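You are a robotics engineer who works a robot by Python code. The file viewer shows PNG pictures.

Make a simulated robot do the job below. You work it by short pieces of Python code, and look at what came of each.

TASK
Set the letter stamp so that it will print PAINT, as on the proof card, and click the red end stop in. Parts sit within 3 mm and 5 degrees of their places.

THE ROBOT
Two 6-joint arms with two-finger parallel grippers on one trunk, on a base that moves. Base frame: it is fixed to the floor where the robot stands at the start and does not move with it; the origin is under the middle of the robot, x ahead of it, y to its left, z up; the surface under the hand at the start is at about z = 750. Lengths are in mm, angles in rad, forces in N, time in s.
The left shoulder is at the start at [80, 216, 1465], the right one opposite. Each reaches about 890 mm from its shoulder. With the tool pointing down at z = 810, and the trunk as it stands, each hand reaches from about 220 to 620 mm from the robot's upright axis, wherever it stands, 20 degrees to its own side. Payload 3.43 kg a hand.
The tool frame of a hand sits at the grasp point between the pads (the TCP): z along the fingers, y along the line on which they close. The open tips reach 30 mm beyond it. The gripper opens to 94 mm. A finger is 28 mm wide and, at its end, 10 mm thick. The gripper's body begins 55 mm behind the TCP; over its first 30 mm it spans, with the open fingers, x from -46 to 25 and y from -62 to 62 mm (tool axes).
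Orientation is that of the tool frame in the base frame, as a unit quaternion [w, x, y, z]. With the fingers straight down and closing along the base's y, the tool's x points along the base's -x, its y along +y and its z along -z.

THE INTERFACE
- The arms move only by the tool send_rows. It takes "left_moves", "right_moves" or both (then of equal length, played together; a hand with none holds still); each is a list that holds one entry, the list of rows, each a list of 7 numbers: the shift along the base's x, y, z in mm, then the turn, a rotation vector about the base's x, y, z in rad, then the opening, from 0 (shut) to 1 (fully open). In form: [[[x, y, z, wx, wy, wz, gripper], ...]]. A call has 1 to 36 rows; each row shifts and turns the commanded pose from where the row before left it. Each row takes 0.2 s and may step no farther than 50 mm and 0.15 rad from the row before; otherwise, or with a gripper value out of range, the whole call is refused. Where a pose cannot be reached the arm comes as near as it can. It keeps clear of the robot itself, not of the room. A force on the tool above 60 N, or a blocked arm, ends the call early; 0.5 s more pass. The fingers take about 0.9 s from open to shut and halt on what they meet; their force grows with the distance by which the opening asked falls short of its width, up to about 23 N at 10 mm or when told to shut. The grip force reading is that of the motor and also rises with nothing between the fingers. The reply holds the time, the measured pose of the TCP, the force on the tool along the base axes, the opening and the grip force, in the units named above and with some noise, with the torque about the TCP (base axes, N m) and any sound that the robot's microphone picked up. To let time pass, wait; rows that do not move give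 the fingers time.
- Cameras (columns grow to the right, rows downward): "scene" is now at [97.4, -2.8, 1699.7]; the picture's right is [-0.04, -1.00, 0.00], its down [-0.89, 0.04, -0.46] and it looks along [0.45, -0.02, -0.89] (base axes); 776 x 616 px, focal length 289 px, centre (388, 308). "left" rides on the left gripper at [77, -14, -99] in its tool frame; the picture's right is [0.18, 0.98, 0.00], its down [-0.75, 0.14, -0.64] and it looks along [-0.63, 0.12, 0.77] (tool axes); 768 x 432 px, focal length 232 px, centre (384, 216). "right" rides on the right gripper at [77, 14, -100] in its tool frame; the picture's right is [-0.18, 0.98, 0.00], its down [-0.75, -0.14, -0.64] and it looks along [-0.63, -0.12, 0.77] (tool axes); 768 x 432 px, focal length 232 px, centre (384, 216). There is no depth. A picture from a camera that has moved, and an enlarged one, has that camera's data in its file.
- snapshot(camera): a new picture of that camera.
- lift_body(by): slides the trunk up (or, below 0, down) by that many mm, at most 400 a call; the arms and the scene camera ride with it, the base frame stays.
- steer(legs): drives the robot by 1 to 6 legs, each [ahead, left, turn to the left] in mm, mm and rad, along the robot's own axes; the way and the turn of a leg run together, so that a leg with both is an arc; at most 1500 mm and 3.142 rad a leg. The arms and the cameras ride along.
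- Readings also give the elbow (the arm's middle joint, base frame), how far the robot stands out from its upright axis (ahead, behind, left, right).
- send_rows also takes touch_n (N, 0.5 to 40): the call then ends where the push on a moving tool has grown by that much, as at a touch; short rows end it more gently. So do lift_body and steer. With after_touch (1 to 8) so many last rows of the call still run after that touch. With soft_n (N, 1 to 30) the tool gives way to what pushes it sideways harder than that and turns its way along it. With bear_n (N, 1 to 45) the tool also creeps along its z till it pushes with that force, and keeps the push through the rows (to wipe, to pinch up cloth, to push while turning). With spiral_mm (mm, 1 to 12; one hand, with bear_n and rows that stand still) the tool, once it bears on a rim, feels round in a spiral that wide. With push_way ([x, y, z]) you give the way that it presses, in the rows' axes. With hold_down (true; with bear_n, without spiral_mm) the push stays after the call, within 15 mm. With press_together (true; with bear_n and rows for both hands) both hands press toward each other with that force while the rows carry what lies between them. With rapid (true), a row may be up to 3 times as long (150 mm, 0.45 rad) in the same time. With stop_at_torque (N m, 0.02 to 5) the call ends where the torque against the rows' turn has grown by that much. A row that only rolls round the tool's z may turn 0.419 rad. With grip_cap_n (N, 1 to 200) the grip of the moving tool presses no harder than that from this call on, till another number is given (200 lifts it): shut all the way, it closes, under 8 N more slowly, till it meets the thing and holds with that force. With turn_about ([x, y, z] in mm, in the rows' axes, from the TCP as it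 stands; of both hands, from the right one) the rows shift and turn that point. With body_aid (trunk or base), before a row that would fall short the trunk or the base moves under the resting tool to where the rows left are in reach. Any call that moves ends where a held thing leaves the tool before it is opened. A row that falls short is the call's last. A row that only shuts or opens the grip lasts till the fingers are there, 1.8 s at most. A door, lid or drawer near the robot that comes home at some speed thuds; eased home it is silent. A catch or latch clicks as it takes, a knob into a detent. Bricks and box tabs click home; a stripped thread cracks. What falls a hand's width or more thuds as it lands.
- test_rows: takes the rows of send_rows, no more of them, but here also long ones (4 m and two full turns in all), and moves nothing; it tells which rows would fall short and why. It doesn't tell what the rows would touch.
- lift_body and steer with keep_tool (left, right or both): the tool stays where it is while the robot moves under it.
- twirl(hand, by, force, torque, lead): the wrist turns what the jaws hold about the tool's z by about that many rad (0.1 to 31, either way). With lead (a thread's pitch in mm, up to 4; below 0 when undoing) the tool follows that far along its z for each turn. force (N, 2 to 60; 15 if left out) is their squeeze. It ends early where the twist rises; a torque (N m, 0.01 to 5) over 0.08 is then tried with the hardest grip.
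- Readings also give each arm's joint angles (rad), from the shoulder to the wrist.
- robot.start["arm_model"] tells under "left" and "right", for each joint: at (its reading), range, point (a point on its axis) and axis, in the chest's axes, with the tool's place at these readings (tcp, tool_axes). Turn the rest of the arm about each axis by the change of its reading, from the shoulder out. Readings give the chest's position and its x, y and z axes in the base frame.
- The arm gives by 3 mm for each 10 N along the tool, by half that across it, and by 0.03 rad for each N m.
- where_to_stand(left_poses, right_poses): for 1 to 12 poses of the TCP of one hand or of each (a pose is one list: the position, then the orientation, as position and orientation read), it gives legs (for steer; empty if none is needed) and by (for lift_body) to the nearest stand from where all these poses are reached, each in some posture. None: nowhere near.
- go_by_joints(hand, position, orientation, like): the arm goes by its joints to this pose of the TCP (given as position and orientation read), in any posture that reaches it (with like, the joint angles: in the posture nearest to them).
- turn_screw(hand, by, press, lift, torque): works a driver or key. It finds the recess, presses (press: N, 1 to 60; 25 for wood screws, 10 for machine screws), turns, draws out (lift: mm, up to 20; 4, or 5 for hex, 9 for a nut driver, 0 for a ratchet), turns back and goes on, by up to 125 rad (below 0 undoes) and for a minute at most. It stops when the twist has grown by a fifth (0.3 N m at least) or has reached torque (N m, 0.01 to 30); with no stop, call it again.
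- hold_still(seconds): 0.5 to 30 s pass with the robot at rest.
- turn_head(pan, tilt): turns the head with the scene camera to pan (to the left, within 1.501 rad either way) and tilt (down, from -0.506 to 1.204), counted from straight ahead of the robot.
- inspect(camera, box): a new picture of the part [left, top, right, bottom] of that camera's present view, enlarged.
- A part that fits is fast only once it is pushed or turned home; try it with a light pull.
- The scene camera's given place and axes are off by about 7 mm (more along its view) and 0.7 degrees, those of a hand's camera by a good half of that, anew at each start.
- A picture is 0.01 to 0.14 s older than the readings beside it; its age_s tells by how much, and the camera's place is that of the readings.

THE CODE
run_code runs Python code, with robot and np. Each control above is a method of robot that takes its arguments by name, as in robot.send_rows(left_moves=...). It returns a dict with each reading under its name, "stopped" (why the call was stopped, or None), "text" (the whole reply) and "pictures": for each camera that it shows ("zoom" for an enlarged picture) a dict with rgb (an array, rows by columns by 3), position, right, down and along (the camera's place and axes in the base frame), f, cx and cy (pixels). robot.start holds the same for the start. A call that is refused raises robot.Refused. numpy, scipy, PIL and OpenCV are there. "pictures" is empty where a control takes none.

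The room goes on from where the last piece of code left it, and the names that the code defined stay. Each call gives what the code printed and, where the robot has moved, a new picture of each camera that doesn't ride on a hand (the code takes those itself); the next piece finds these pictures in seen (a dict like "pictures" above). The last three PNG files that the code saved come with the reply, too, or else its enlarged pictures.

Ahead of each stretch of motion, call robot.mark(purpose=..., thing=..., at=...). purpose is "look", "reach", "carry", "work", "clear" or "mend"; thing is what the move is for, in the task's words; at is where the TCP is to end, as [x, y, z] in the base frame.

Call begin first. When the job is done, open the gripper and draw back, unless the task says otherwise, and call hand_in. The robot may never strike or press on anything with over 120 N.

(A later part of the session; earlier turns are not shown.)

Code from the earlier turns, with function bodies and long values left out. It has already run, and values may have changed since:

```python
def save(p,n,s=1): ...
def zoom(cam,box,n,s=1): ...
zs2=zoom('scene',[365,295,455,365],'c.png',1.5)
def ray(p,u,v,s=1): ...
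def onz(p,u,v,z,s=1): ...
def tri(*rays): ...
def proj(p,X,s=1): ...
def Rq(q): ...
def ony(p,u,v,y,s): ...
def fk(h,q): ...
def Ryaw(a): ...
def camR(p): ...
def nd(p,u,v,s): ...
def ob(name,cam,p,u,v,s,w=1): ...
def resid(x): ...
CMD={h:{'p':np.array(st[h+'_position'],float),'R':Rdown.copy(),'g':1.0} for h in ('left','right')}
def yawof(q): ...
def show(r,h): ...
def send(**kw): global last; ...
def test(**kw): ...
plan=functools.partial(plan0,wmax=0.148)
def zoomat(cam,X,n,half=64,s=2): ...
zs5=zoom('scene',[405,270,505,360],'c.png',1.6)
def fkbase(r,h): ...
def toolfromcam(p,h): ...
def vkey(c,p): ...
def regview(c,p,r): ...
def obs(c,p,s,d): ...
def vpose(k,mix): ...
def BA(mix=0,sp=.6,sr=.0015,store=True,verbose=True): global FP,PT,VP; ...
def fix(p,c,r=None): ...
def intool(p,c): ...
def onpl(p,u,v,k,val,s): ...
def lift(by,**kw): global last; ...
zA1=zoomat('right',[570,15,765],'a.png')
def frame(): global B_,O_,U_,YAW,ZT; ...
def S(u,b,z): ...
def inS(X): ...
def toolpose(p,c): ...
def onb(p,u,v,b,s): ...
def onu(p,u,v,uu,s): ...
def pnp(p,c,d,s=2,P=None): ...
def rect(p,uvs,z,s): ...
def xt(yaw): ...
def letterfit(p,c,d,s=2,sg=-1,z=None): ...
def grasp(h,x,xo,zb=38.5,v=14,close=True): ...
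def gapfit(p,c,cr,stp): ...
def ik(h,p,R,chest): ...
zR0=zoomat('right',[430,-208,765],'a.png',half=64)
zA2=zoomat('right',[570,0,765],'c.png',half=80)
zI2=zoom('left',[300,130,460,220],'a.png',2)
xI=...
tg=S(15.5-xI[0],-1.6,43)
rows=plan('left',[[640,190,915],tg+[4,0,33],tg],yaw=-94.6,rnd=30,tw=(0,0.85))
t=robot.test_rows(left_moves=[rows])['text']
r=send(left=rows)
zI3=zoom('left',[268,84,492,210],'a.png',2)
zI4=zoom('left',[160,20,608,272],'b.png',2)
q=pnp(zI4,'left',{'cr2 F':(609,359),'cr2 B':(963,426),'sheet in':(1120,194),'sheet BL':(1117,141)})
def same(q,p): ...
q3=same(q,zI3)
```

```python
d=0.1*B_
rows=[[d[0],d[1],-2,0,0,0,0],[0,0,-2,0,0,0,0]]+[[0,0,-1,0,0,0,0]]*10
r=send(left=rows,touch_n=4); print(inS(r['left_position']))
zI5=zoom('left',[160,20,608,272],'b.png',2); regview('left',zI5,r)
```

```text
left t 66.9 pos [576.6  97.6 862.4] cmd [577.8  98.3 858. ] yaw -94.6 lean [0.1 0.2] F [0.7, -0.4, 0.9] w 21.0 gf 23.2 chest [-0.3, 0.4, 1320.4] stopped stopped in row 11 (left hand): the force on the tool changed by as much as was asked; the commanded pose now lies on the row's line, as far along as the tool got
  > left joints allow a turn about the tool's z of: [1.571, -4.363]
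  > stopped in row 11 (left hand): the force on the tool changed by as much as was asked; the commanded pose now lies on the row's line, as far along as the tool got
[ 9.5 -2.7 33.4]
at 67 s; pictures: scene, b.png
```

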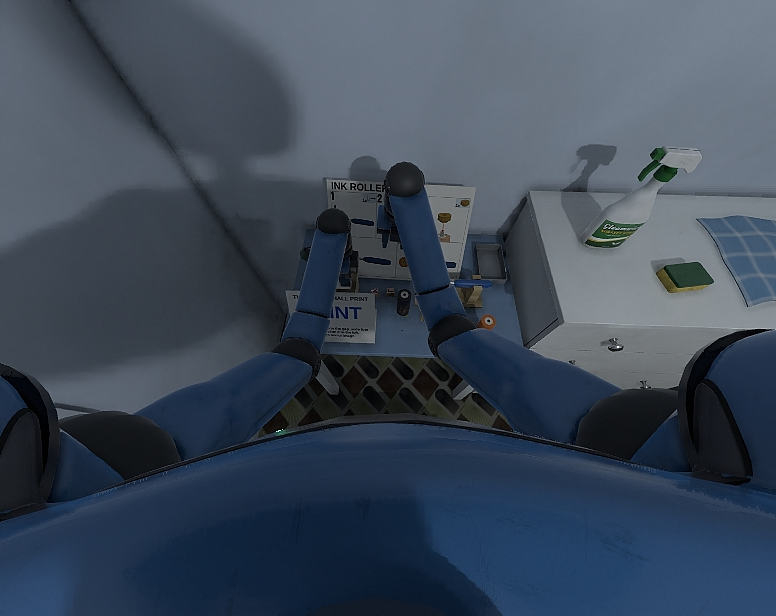

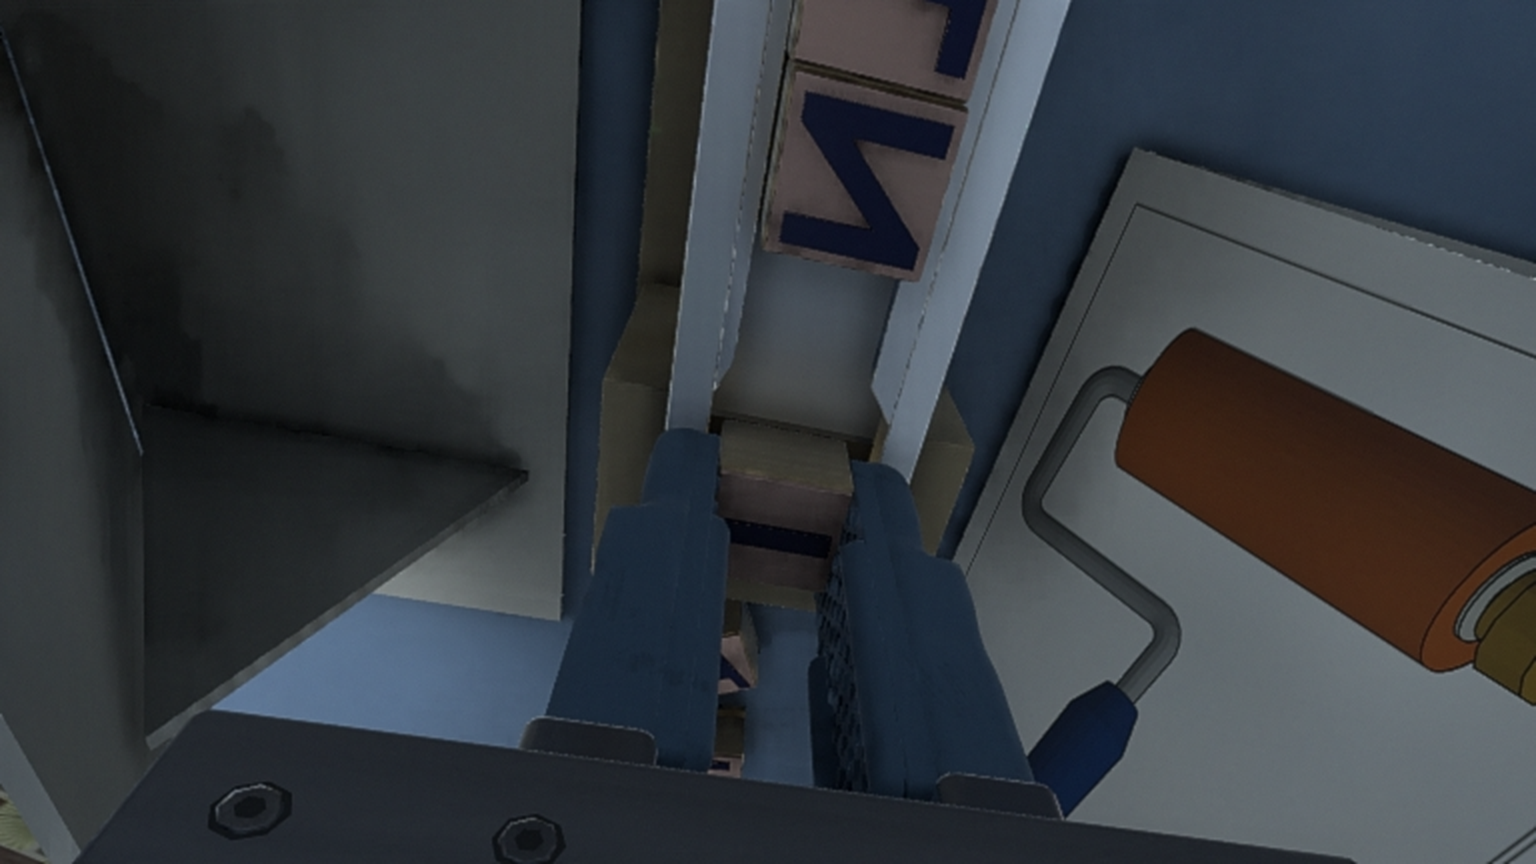

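```python
q=pnp(zI5,'left',{'cr2 F':(604,379),'cr2 B':(975,447),'sheet in':(1138,204),'sheet BL':(1135,148)})
CMD['left']['p']=q['tcp'].copy(); zz=inS(q['tcp'])[2]
tg=S(72,-1.55,zz+0.4)
robot.mark(purpose='work',thing='letter I',at=S(75,-1.5,zz).tolist())
rows=plan('left',[S(15,-1.6,zz+0.4),tg],n=17)+[[float(U_[0]),float(U_[1]),0,0,0,0,0]]*7; test(left=rows)
r=send(left=rows,touch_n=4); print(inS(r['left_position']))
zI6=zoom('left',[160,0,608,252],'a.png',2); regview('left',zI6,r)
zI7=zoomat('right',S(80,0,5),'b.png',half=80); regview('right',zI7,r)
```

```text
pnp tcp [577.3  98.5 863. ] S [10.5 -2.  34. ] res 2.2
every row is in reach
left t 72.4 pos [582.4 164.7 862.9] cmd [583.3 166.7 863.4] yaw -94.6 lean [-0.  -0.2] F [-0.2, -1.7, 0.4] w 21.0 gf 23.2 chest [-0.2, 0.2, 1320.5] stopped stopped in row 24 (left hand): the force on the tool changed by as much as was asked; the commanded pose now lies on the row's line, as far along as the tool got
  > left joints allow a turn about the tool's z of: [1.396, -4.538]
  > stopped in row 24 (left hand): the force on the tool changed by as much as was asked; the commanded pose now lies on the row's line, as far along as the tool got
[76.9 -2.3 33.9]
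at 72 s; pictures: scene, a.png, b.png
```

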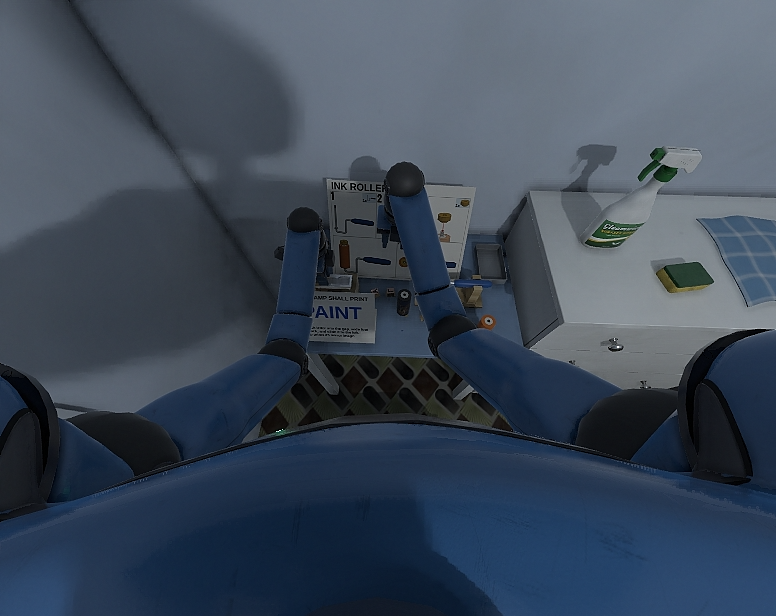

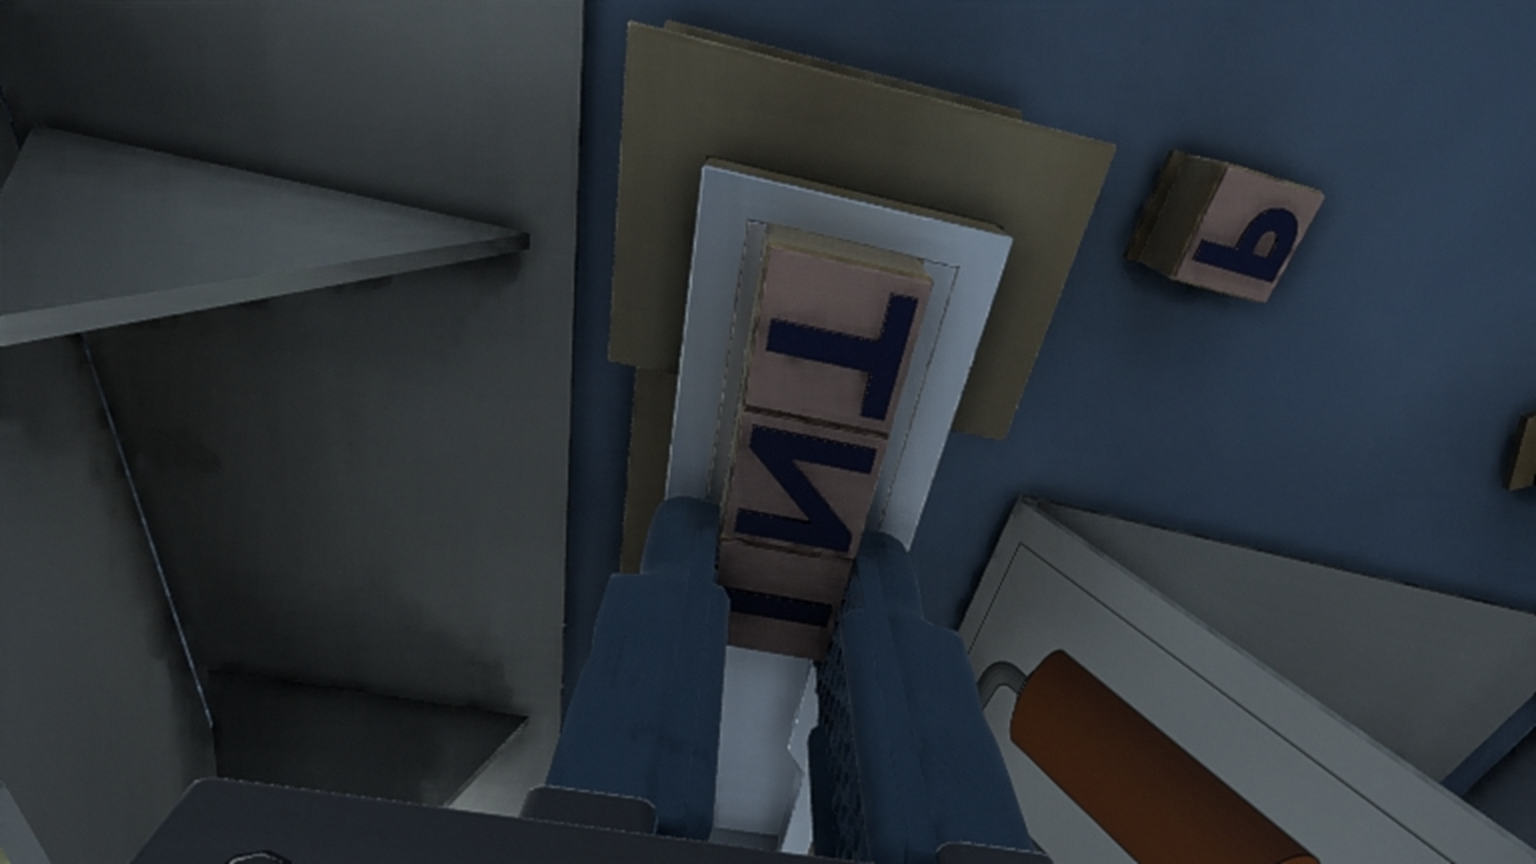

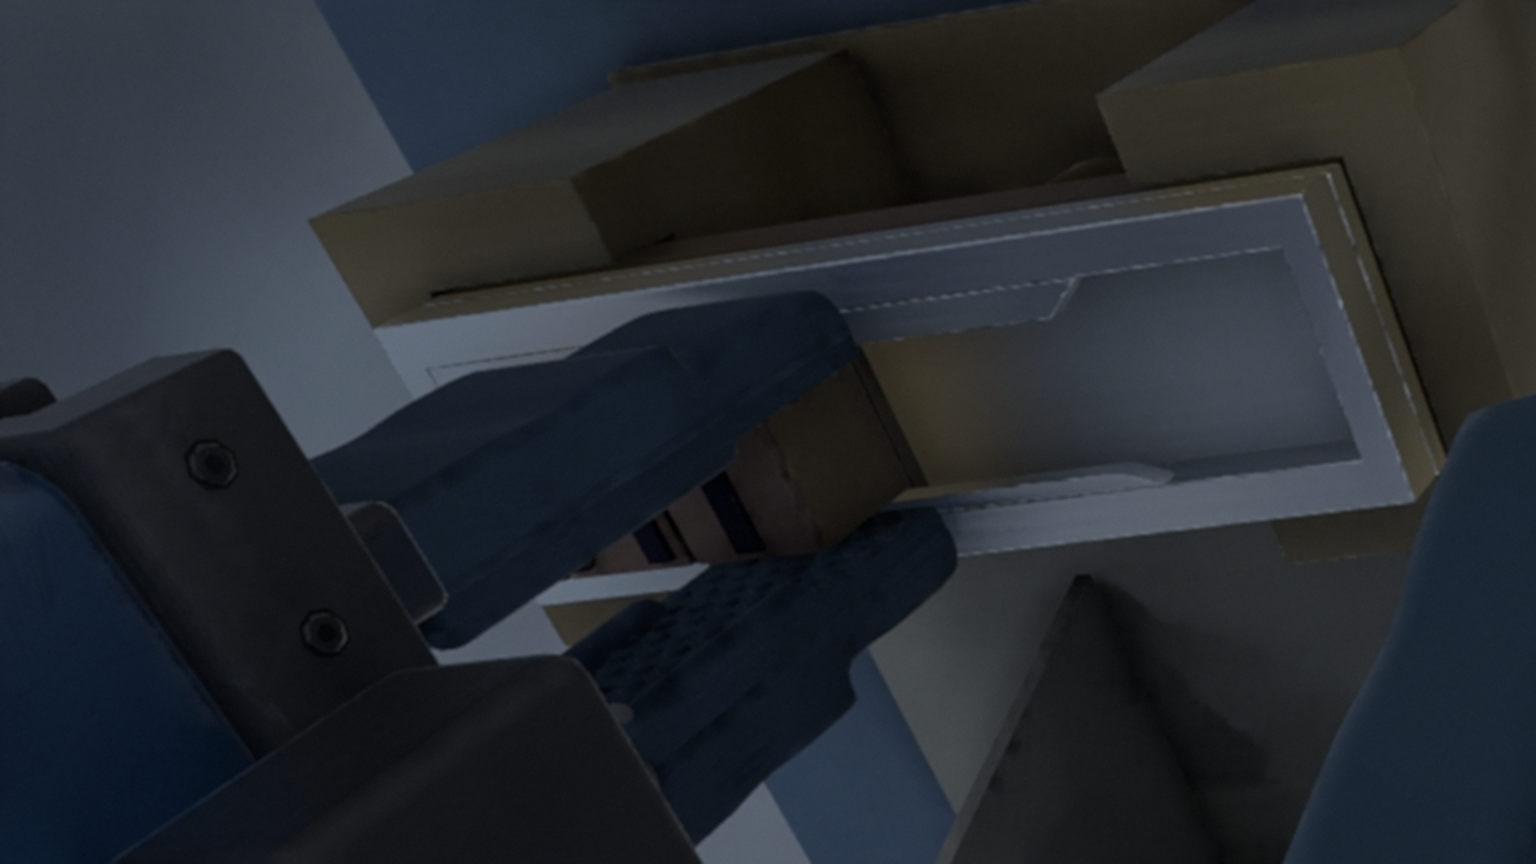

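```python
ZL=PT['T1'][2]
cA,aA=rect(fix(zA1,'right'),[(764,431),(920,293),(795,55),(635,203)],ZL,2)
rect(fix(zA2,'right'),[(588,451),(664,555),(771,483),(696,379)],ZL,2)
CMD['left']['p']=np.array([582.8,164.5,863]); CMD['right']['p']=(np.array(last['right_position'])+[606,-44.3,981])/2; print(CMD['right']['p'])
for yA in (199,196,194,192):
    g=cA+4.8*xt(yA)
    rr=plan('right',[[g[0]+3,g[1]-5,905],[g[0],g[1],845]],R=Ryaw(np.radians(yA)),n=12,rnd=40,tw=(0.1,.9)); print(yA); test(right=rr)
    print(ik('right',np.array([g[0],g[1],792]),Ryaw(np.radians(yA)),np.array([0,0,1321]))[0].round(2).tolist())
```

```text
centre [570.7  13.7 772.8] angle 109.4 size 21.0 x 18.9
centre [571.   13.6 772.8] angle 110.0 size 20.5 x 19.0
[605.6 -45.2 982.5]
199
right hand would fall short: row 10 (row 10: joint 6 at its end (1 is at the shoulder); short by 7.0 mm and 0.017 rad; no clear posture reaches the last pose from here; it does with the base 100.0 mm ahead and 0.0 to the left; it does with the tool turned by [-0.122, -0.244, 0.0] rad about the base axes; with body_aid the robot looks for a place from which the rows are in reach)
[-0.44, 0.58, 0.0, 0.98, 0.0, -1.56, -3.04]
196
every row is in reach
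[-0.44, 0.58, 0.0, 0.98, 0.0, -1.56, -2.99]
194
every row is in reach
[-0.44, 0.58, 0.0, 0.98, 0.0, -1.56, -2.95]
192
every row is in reach
[-0.44, 0.58, 0.0, 0.98, 0.0, -1.56, -2.92]
at 72 s; pictures: scene
```

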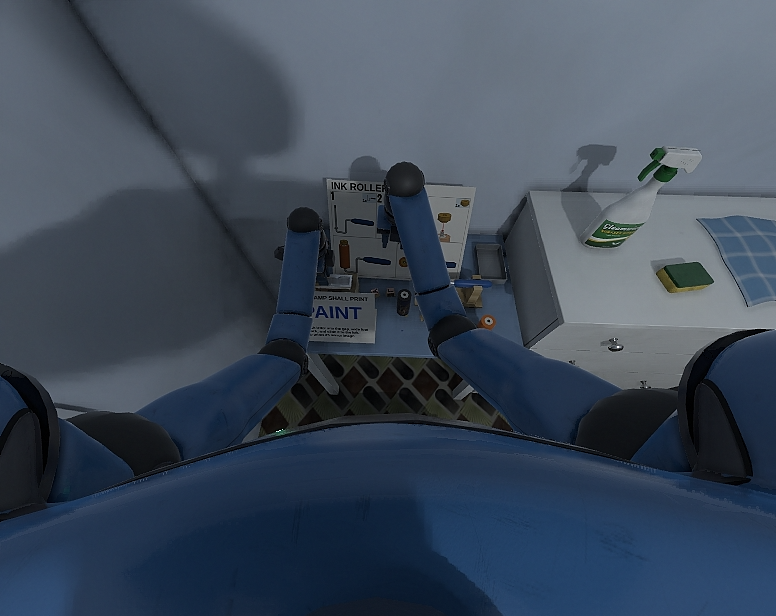

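```python
yA=196; g=cA+4.8*xt(yA)
CMD['left']['g']=0.38
rr=plan('right',[[g[0]+3,g[1]-5,905],[g[0],g[1],845]],R=Ryaw(np.radians(yA)),n=13,rnd=40,tw=(0.1,.9))
rl=plan('left',[[582.8,164.5,905],[670,305,905]],n=13,rnd=20)
t=robot.test_rows(right_moves=[rr],left_moves=[rl])['text']; print(t)
if 'every row' in t:
    robot.mark(purpose='clear',thing='letter I',at=[670,305,905])
    r=send(left=[[0,0,0,0,0,0,0.38]])
    robot.mark(purpose='reach',thing='letter A',at=[float(g[0]),float(g[1]),791])
    r=send(right=rr,left=rl); CMD['right']['yaw']=yA
    zA3=zoomat('right',cA,'a.png',half=64); regview('right',zA3,r)
    zoomat('scene',S(65,0,5),'b.png',half=32,s=1.3)
```

```text
every row is in reach
left t 73.5 pos [582.1 164.8 863.2] cmd [582.8 164.5 863. ] yaw -94.6 lean [-0.  -0.2] F [0.0, 0.4, -0.6] w 36.3 gf 0.0 chest [-0.1, 0.5, 1320.4] stopped None
  > left joints allow a turn about the tool's z of: [1.396, -4.538]
left t 76.5 pos [669.5 304.7 904.6] cmd [670. 305. 905.] yaw -94.6 lean [-0.1 -0.2] F [-0.9, 0.3, 0.3] w 36.3 gf 0.0 chest [-0.2, 0.5, 1320.5] stopped None
  > left joints allow a turn about the tool's z of: [1.222, -4.712]
  > right joints allow a turn about the tool's z of: [5.934, 0.0]
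right t 76.5 pos [575.3  15.2 846.8] cmd [575.3  15.  845. ] yaw -164.0 lean [-0.   0.2] F [-0.3, 0.5, -1.0] w 36.2 gf 0.1 chest [-0.2, 0.5, 1320.5] stopped None
  > left joints allow a turn about the tool's z of: [1.222, -4.712]
  > right joints allow a turn about the tool's z of: [5.934, 0.0]
at 76 s; pictures: scene, a.png, b.png
```

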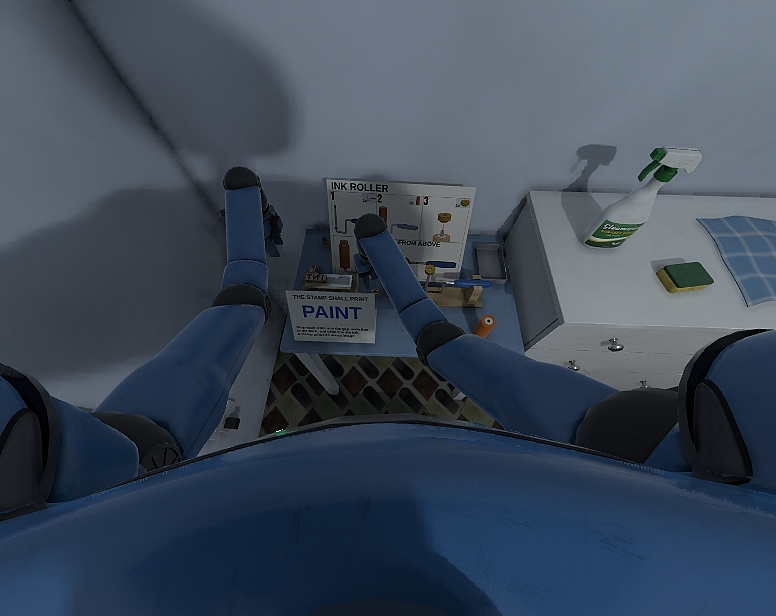

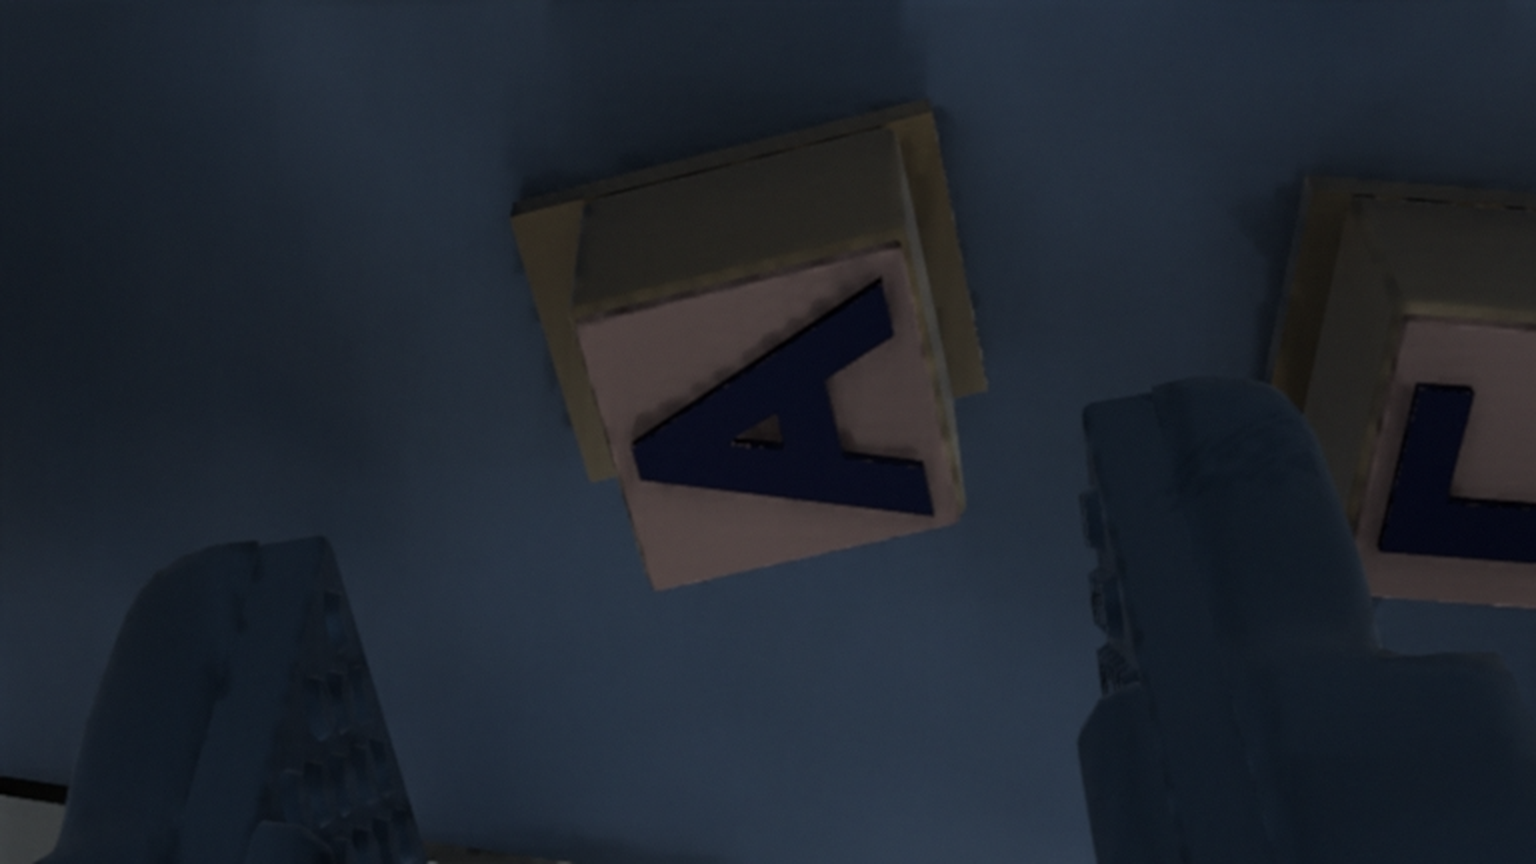

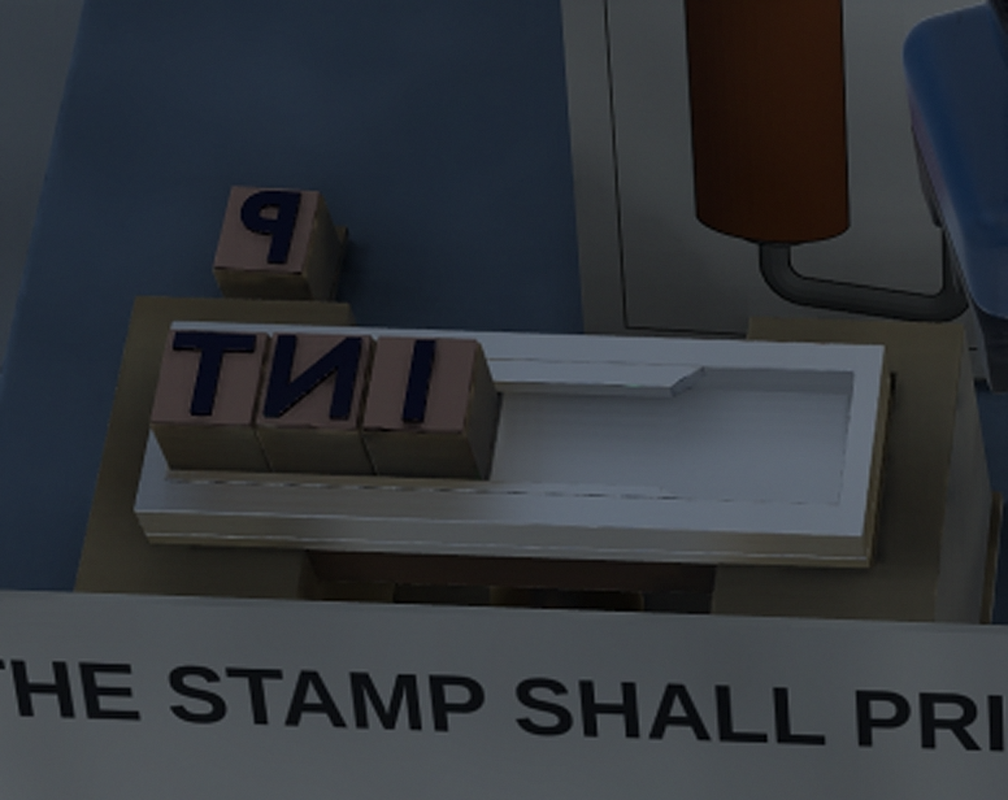

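```python
dA={'rwa':(656,591),'rna':(958,521),'rnc':(897,248),'rwc':(579,325),'fwa':(592,482),'fna':(988,389),'fnc':(933,111),'fwc':(511,216)}
x=letterfit(zA3,'right',dA)
f=intool(zA3,'right'); print(onpl(f,1403,320,2,x[2]-21.8,2),onpl(f,1358,595,2,x[2]-21.8,2))
```

```text
letter in tool [-3.1  1.  93.7] turn -3.5 res 1.8
[-3.5 40.8 71.9] [-22.1  37.3  71.9]
at 76 s; pictures: none, as the robot has not moved
```

```python
x[3]=0
r=grasp('right',x,-5.3,zb=38.3)
zA4=zoom('right',[310,130,470,220],'a.png',2); regview('right',zA4,r)
```

```text
right t 78.7 pos [576.   14.7 789.9] cmd [577.7  14.7 789.6] yaw -164.0 lean [-0.1  0.2] F [0.1, 0.2, 0.1] w 20.9 gf 23.1 chest [-0.1, 0.5, 1320.4] stopped None
  > right joints allow a turn about the tool's z of: [5.934, 0.0]
at 79 s; pictures: scene, a.png
```

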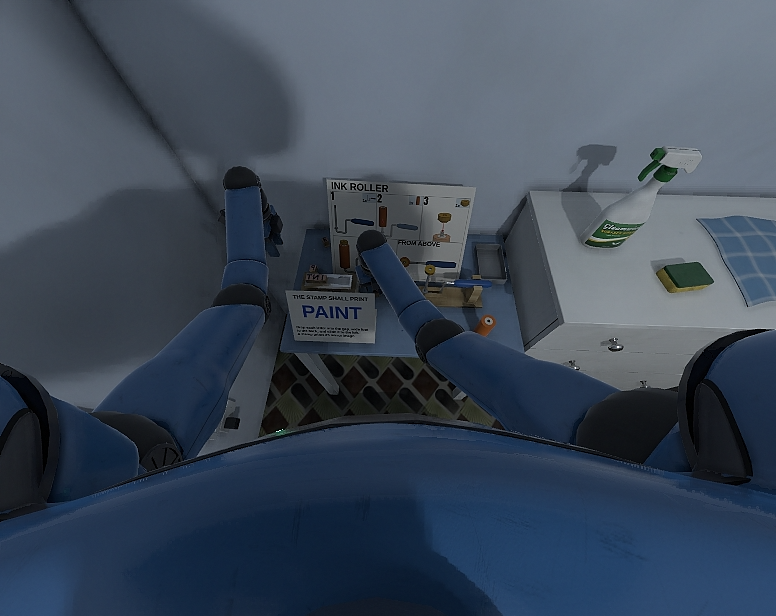

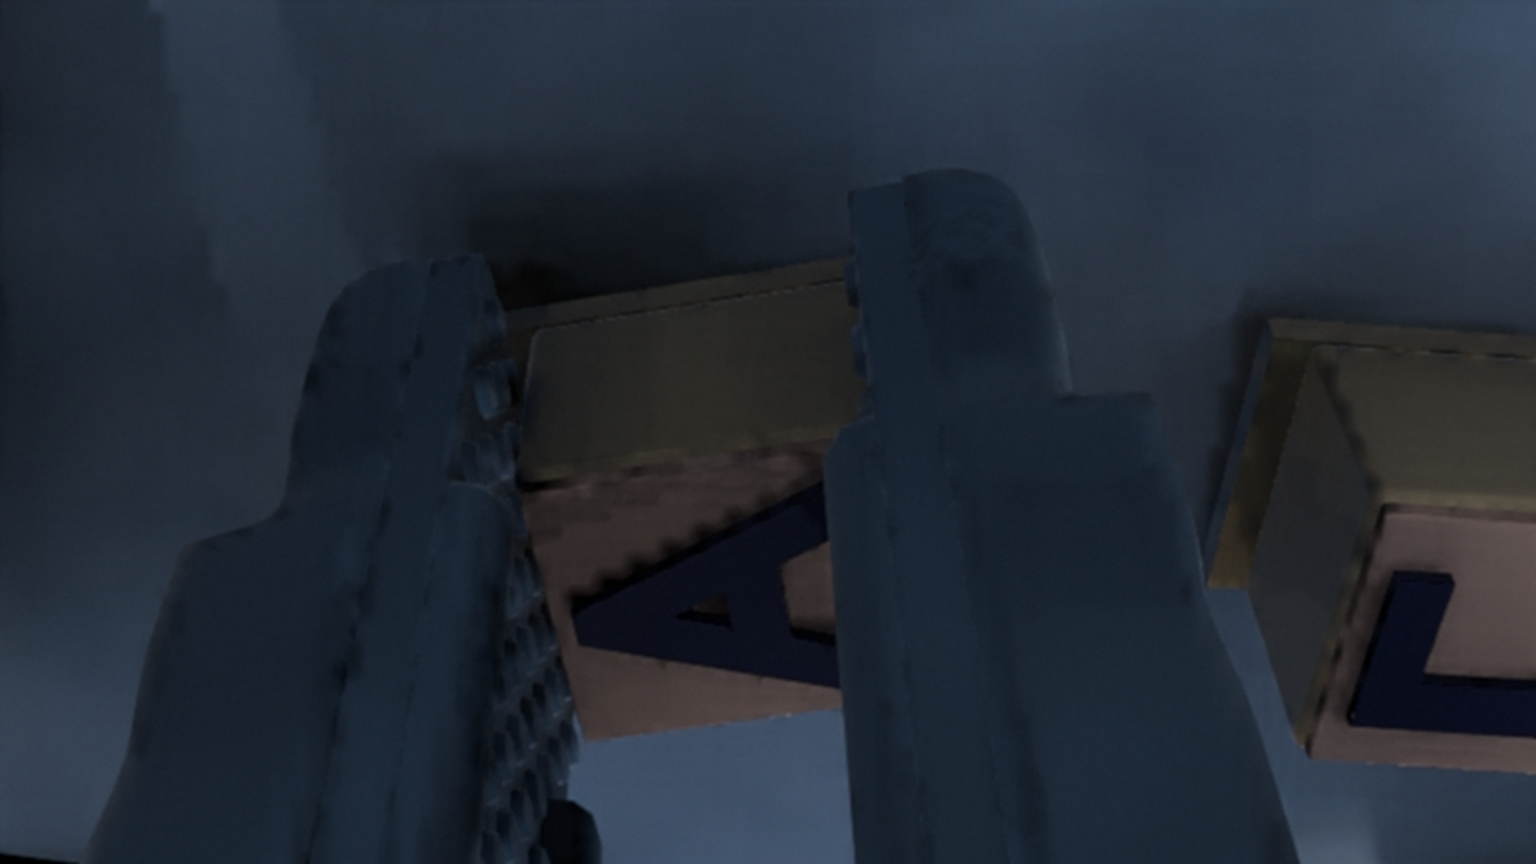

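```python
f=intool(zA4,'right')
for zb in (37,38): print(onpl(f,508,311,2,zb,2),onpl(f,848,259,2,zb,2),onpl(f,584,742,2,zb-21.8,2),onpl(f,533,331,2,zb-2.4,2))
CMD['right']['p']=np.array([577,14.8,790])
tg=S(12,-1.7,42)
robot.mark(purpose='carry',thing='letter A',at=S(12,-1.7,34).tolist())
rows=plan('right',[[577,16,898],tg+[0,0,27],tg],yaw=85.4,rnd=28,tw=(0.3,0.95)); print(len(rows))
t=robot.test_rows(right_moves=[rows])['text']; print(t)
if 'every row' in t:
    r=send(right=rows)
    zA5=zoom('right',[310,110,470,200],'a.png',2); regview('right',zA5,r)
```

```text
[  6.5 -12.1  37. ] [ 6.1 10.5 37. ] [-13.1 -10.4  15.2] [  6.  -10.4  34.6]
[  6.  -12.3  38. ] [ 5.6 10.5 38. ] [-13.9 -10.6  16.2] [  5.5 -10.5  35.6]
28
every row is in reach
right t 84.8 pos [576.4  98.6 871.4] cmd [577.8 100.  871. ] yaw 85.4 lean [ 0.2 -0.1] F [0.0, 0.8, 0.1] w 20.9 gf 22.9 chest [-0.0, 0.6, 1320.4] stopped None
  > right joints allow a turn about the tool's z of: [3.84, -1.92]
at 85 s; pictures: scene, a.png
```

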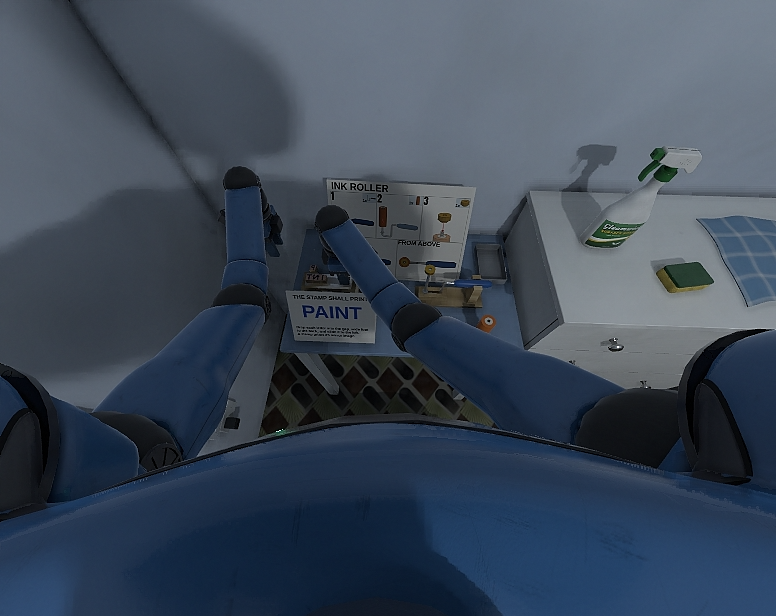

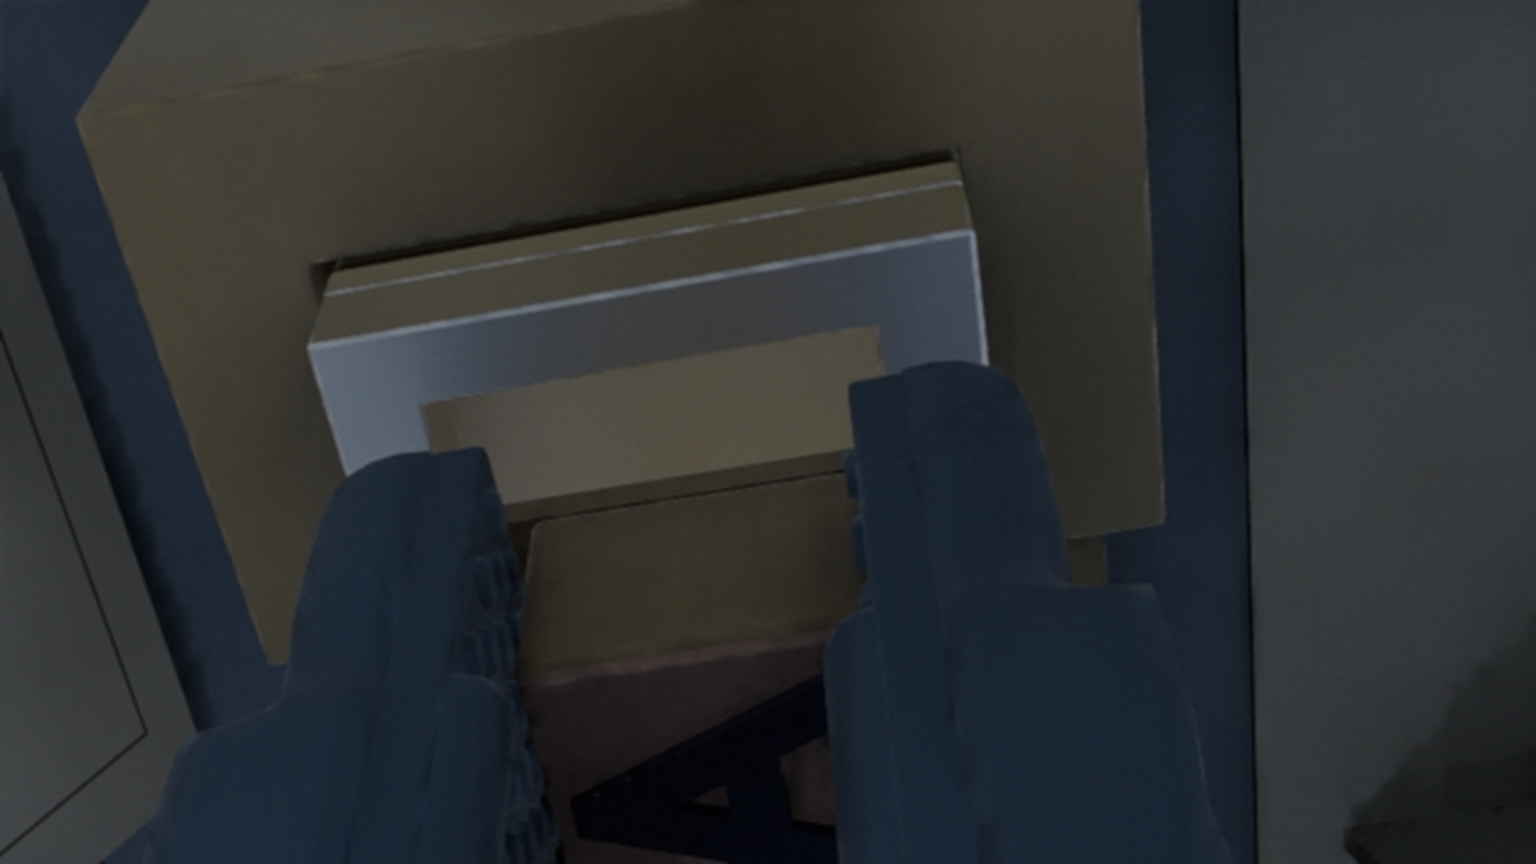

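```python
q,off,rel=gapfit(zA5,'right',{'cradle BR':(76,119),'cr2 B':(268,665),'cr2 F':(1166,523),'sheet in':(147,733)},[(307,346),(974,230),(421,405),(877,325)])
d=(-1.3-rel[1])*B_; print(d)
assert np.linalg.norm(d)<2
rows=[[d[0],d[1],-2,0,0,0,0],[0,0,-2,0,0,0,0]]+[[0,0,-1,0,0,0,0]]*10
r=send(right=rows,touch_n=4); print(inS(r['right_position']))
zA6=zoom('right',[310,110,470,200],'a.png',2); regview('right',zA6,r)
```

```text
pnp tcp [576.9 100.  872.3] S [12.  -2.6 43.3] res 0.8
[[-4.8, 21.2, 0.0], [-4.6, -22.8, 0.0], [0.6, 14.9, 0.0], [0.5, -15.9, 0.0]]
stamp shift [ 0.5 -0.5  0. ] tcp rel [11.4 -2.  43.3] yaw 85.4
[ 0.7 -0.1  0. ]
right t 87.3 pos [578.8 100.2 862.5] cmd [578.5  99.9 857. ] yaw 85.4 lean [ 0.2 -0.2] F [-0.5, 0.3, 0.9] w 20.9 gf 22.8 chest [-0.3, 0.4, 1320.4] stopped stopped in row 10 (right hand): the force on the tool changed by as much as was asked; the commanded pose now lies on the row's line, as far along as the tool got
  > right joints allow a turn about the tool's z of: [3.84, -1.92]
  > stopped in row 10 (right hand): the force on the tool changed by as much as was asked; the commanded pose now lies on the row's line, as far along as the tool got
[12.3 -0.7 33.5]
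at 87 s; pictures: scene, a.png
```

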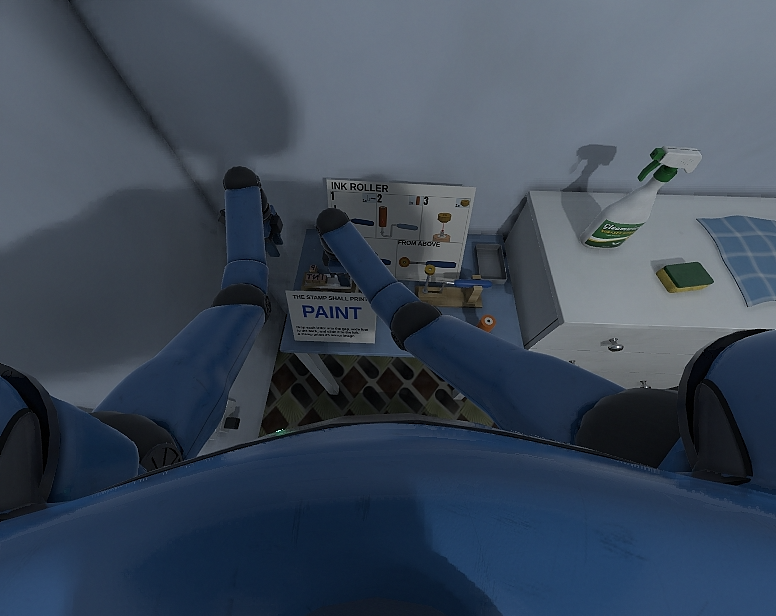

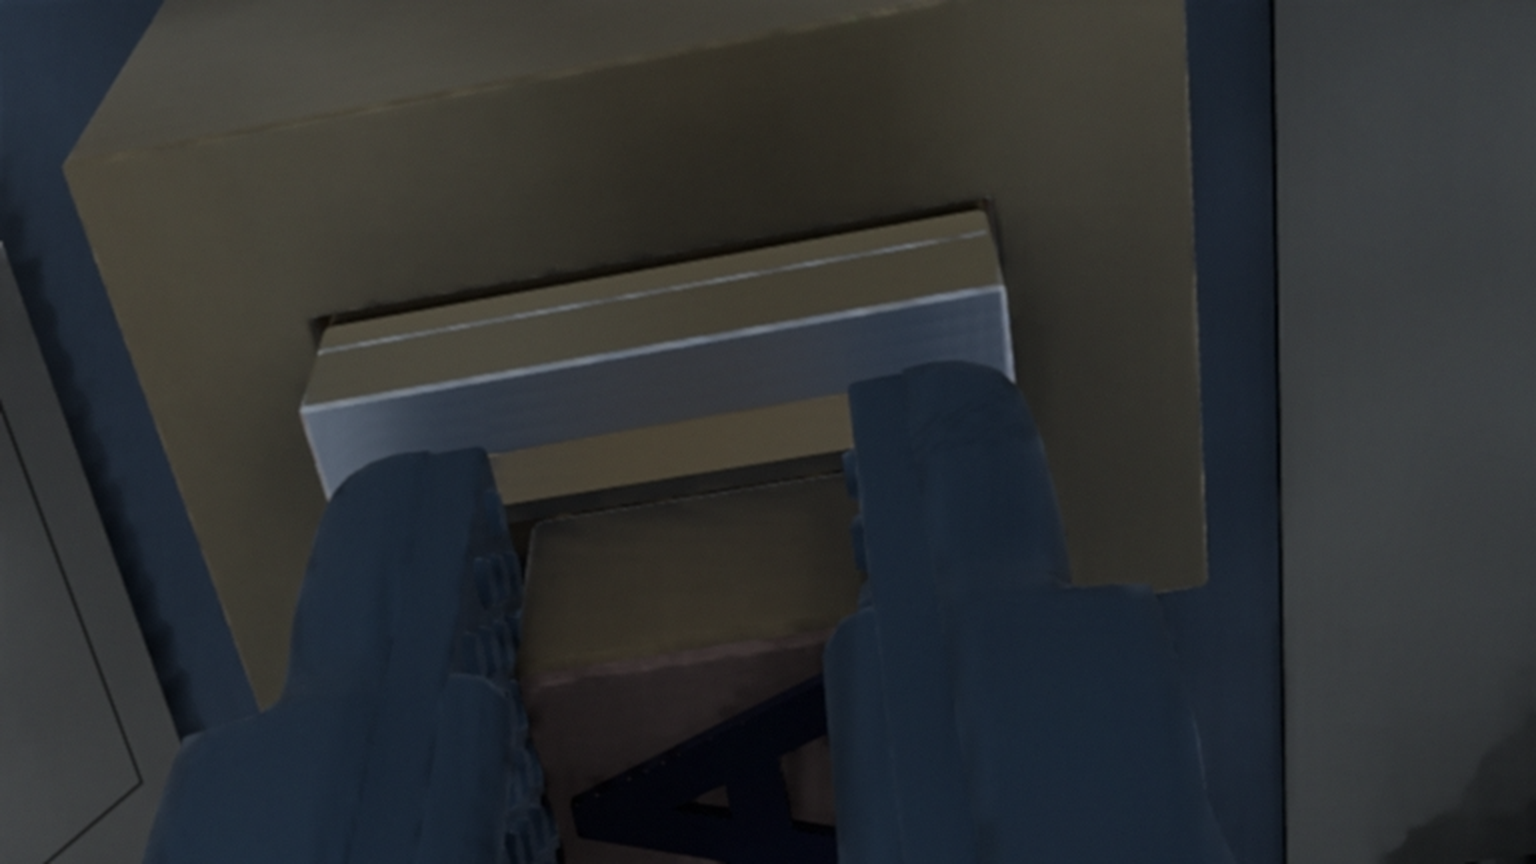

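```python
q=pnp(zA6,'right',{'cradle BR':(61,167),'cr2 F':(1208,583),'sheet in':(141,782)})
CMD['right']['p']=q['tcp'].copy(); zz=inS(q['tcp'])[2]
tg=S(53,-1.6,zz+0.4)
robot.mark(purpose='work',thing='letter A',at=S(57,-1.5,zz).tolist())
rows=plan('right',[S(16,-1.6,zz+0.4),tg],n=12)+[[float(U_[0]),float(U_[1]),0,0,0,0,0]]*8; test(right=rows)
r=send(right=rows,touch_n=4); print(inS(r['right_position']))
zA7=zoom('right',[200,60,600,285],'a.png',2); regview('right',zA7,r)
zA8=zoomat('left',S(80,0,5),'b.png',half=112); regview('left',zA8,r)
f1=fix(zR0,'right'); f2=fix(zs2,'scene'); f3=fix(zs5,'scene')
RP=[tri(ray(f1,*a,2),ray(f2,*b,1.5)) for a,b in [((662,422),(924,650)),((895,340),(1028,621)),((939,496),(1061,705)),((707,574),(957,735))]]
for p in RP: print(p)
for zz_ in (768,770,772,774): rect(f1,[(662,422),(895,340),(939,496),(707,574)],zz_,2)
print([onz(f1,*uv,ZL-21.8,2) for uv in [(603,353),(838,268),(651,508)]])
```

```text
pnp tcp [578.4 100.1 862.2] S [12.2 -1.  33.2] res 1.0
every row is in reach
right t 91.4 pos [581.3 142.4 862.5] cmd [581.8 148.8 862.6] yaw 85.4 lean [ 0.1 -0.1] F [-1.1, -1.1, 1.4] w 20.9 gf 23.3 chest [-0.3, 0.3, 1320.5] stopped stopped in row 18 (right hand): the force on the tool changed by as much as was asked; the commanded pose now lies on the row's line, as far along as the tool got
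  > right joints allow a turn about the tool's z of: [3.84, -2.094]
  > stopped in row 18 (right hand): the force on the tool changed by as much as was asked; the commanded pose now lies on the row's line, as far along as the tool got
[54.6 -1.6 33.5]
(array([ 437.8, -191.4,  768.5]), [1.0, 1.0])
(array([ 444.6, -219.4,  768.4]), [0.0, 0.0])
(array([ 420.4, -225.1,  769.3]), [0.4, 0.4])
(array([ 413.4, -197.1,  769.3]), [1.1, 1.1])
centre [ 428.4 -209.3  768. ] angle 14.3 size 25.8 x 28.0
centre [ 429.8 -208.5  770. ] angle 14.3 size 25.6 x 27.9
centre [ 431.2 -207.6  772. ] angle 14.3 size 25.5 x 27.7
centre [ 432.6 -206.8  774. ] angle 14.3 size 25.3 x 27.5
[array([ 438.5, -191.5,  751. ]), array([ 445.7, -219.8,  751. ]), array([ 412.2, -197.9,  751. ])]
at 91 s; pictures: scene, a.png, b.png
```

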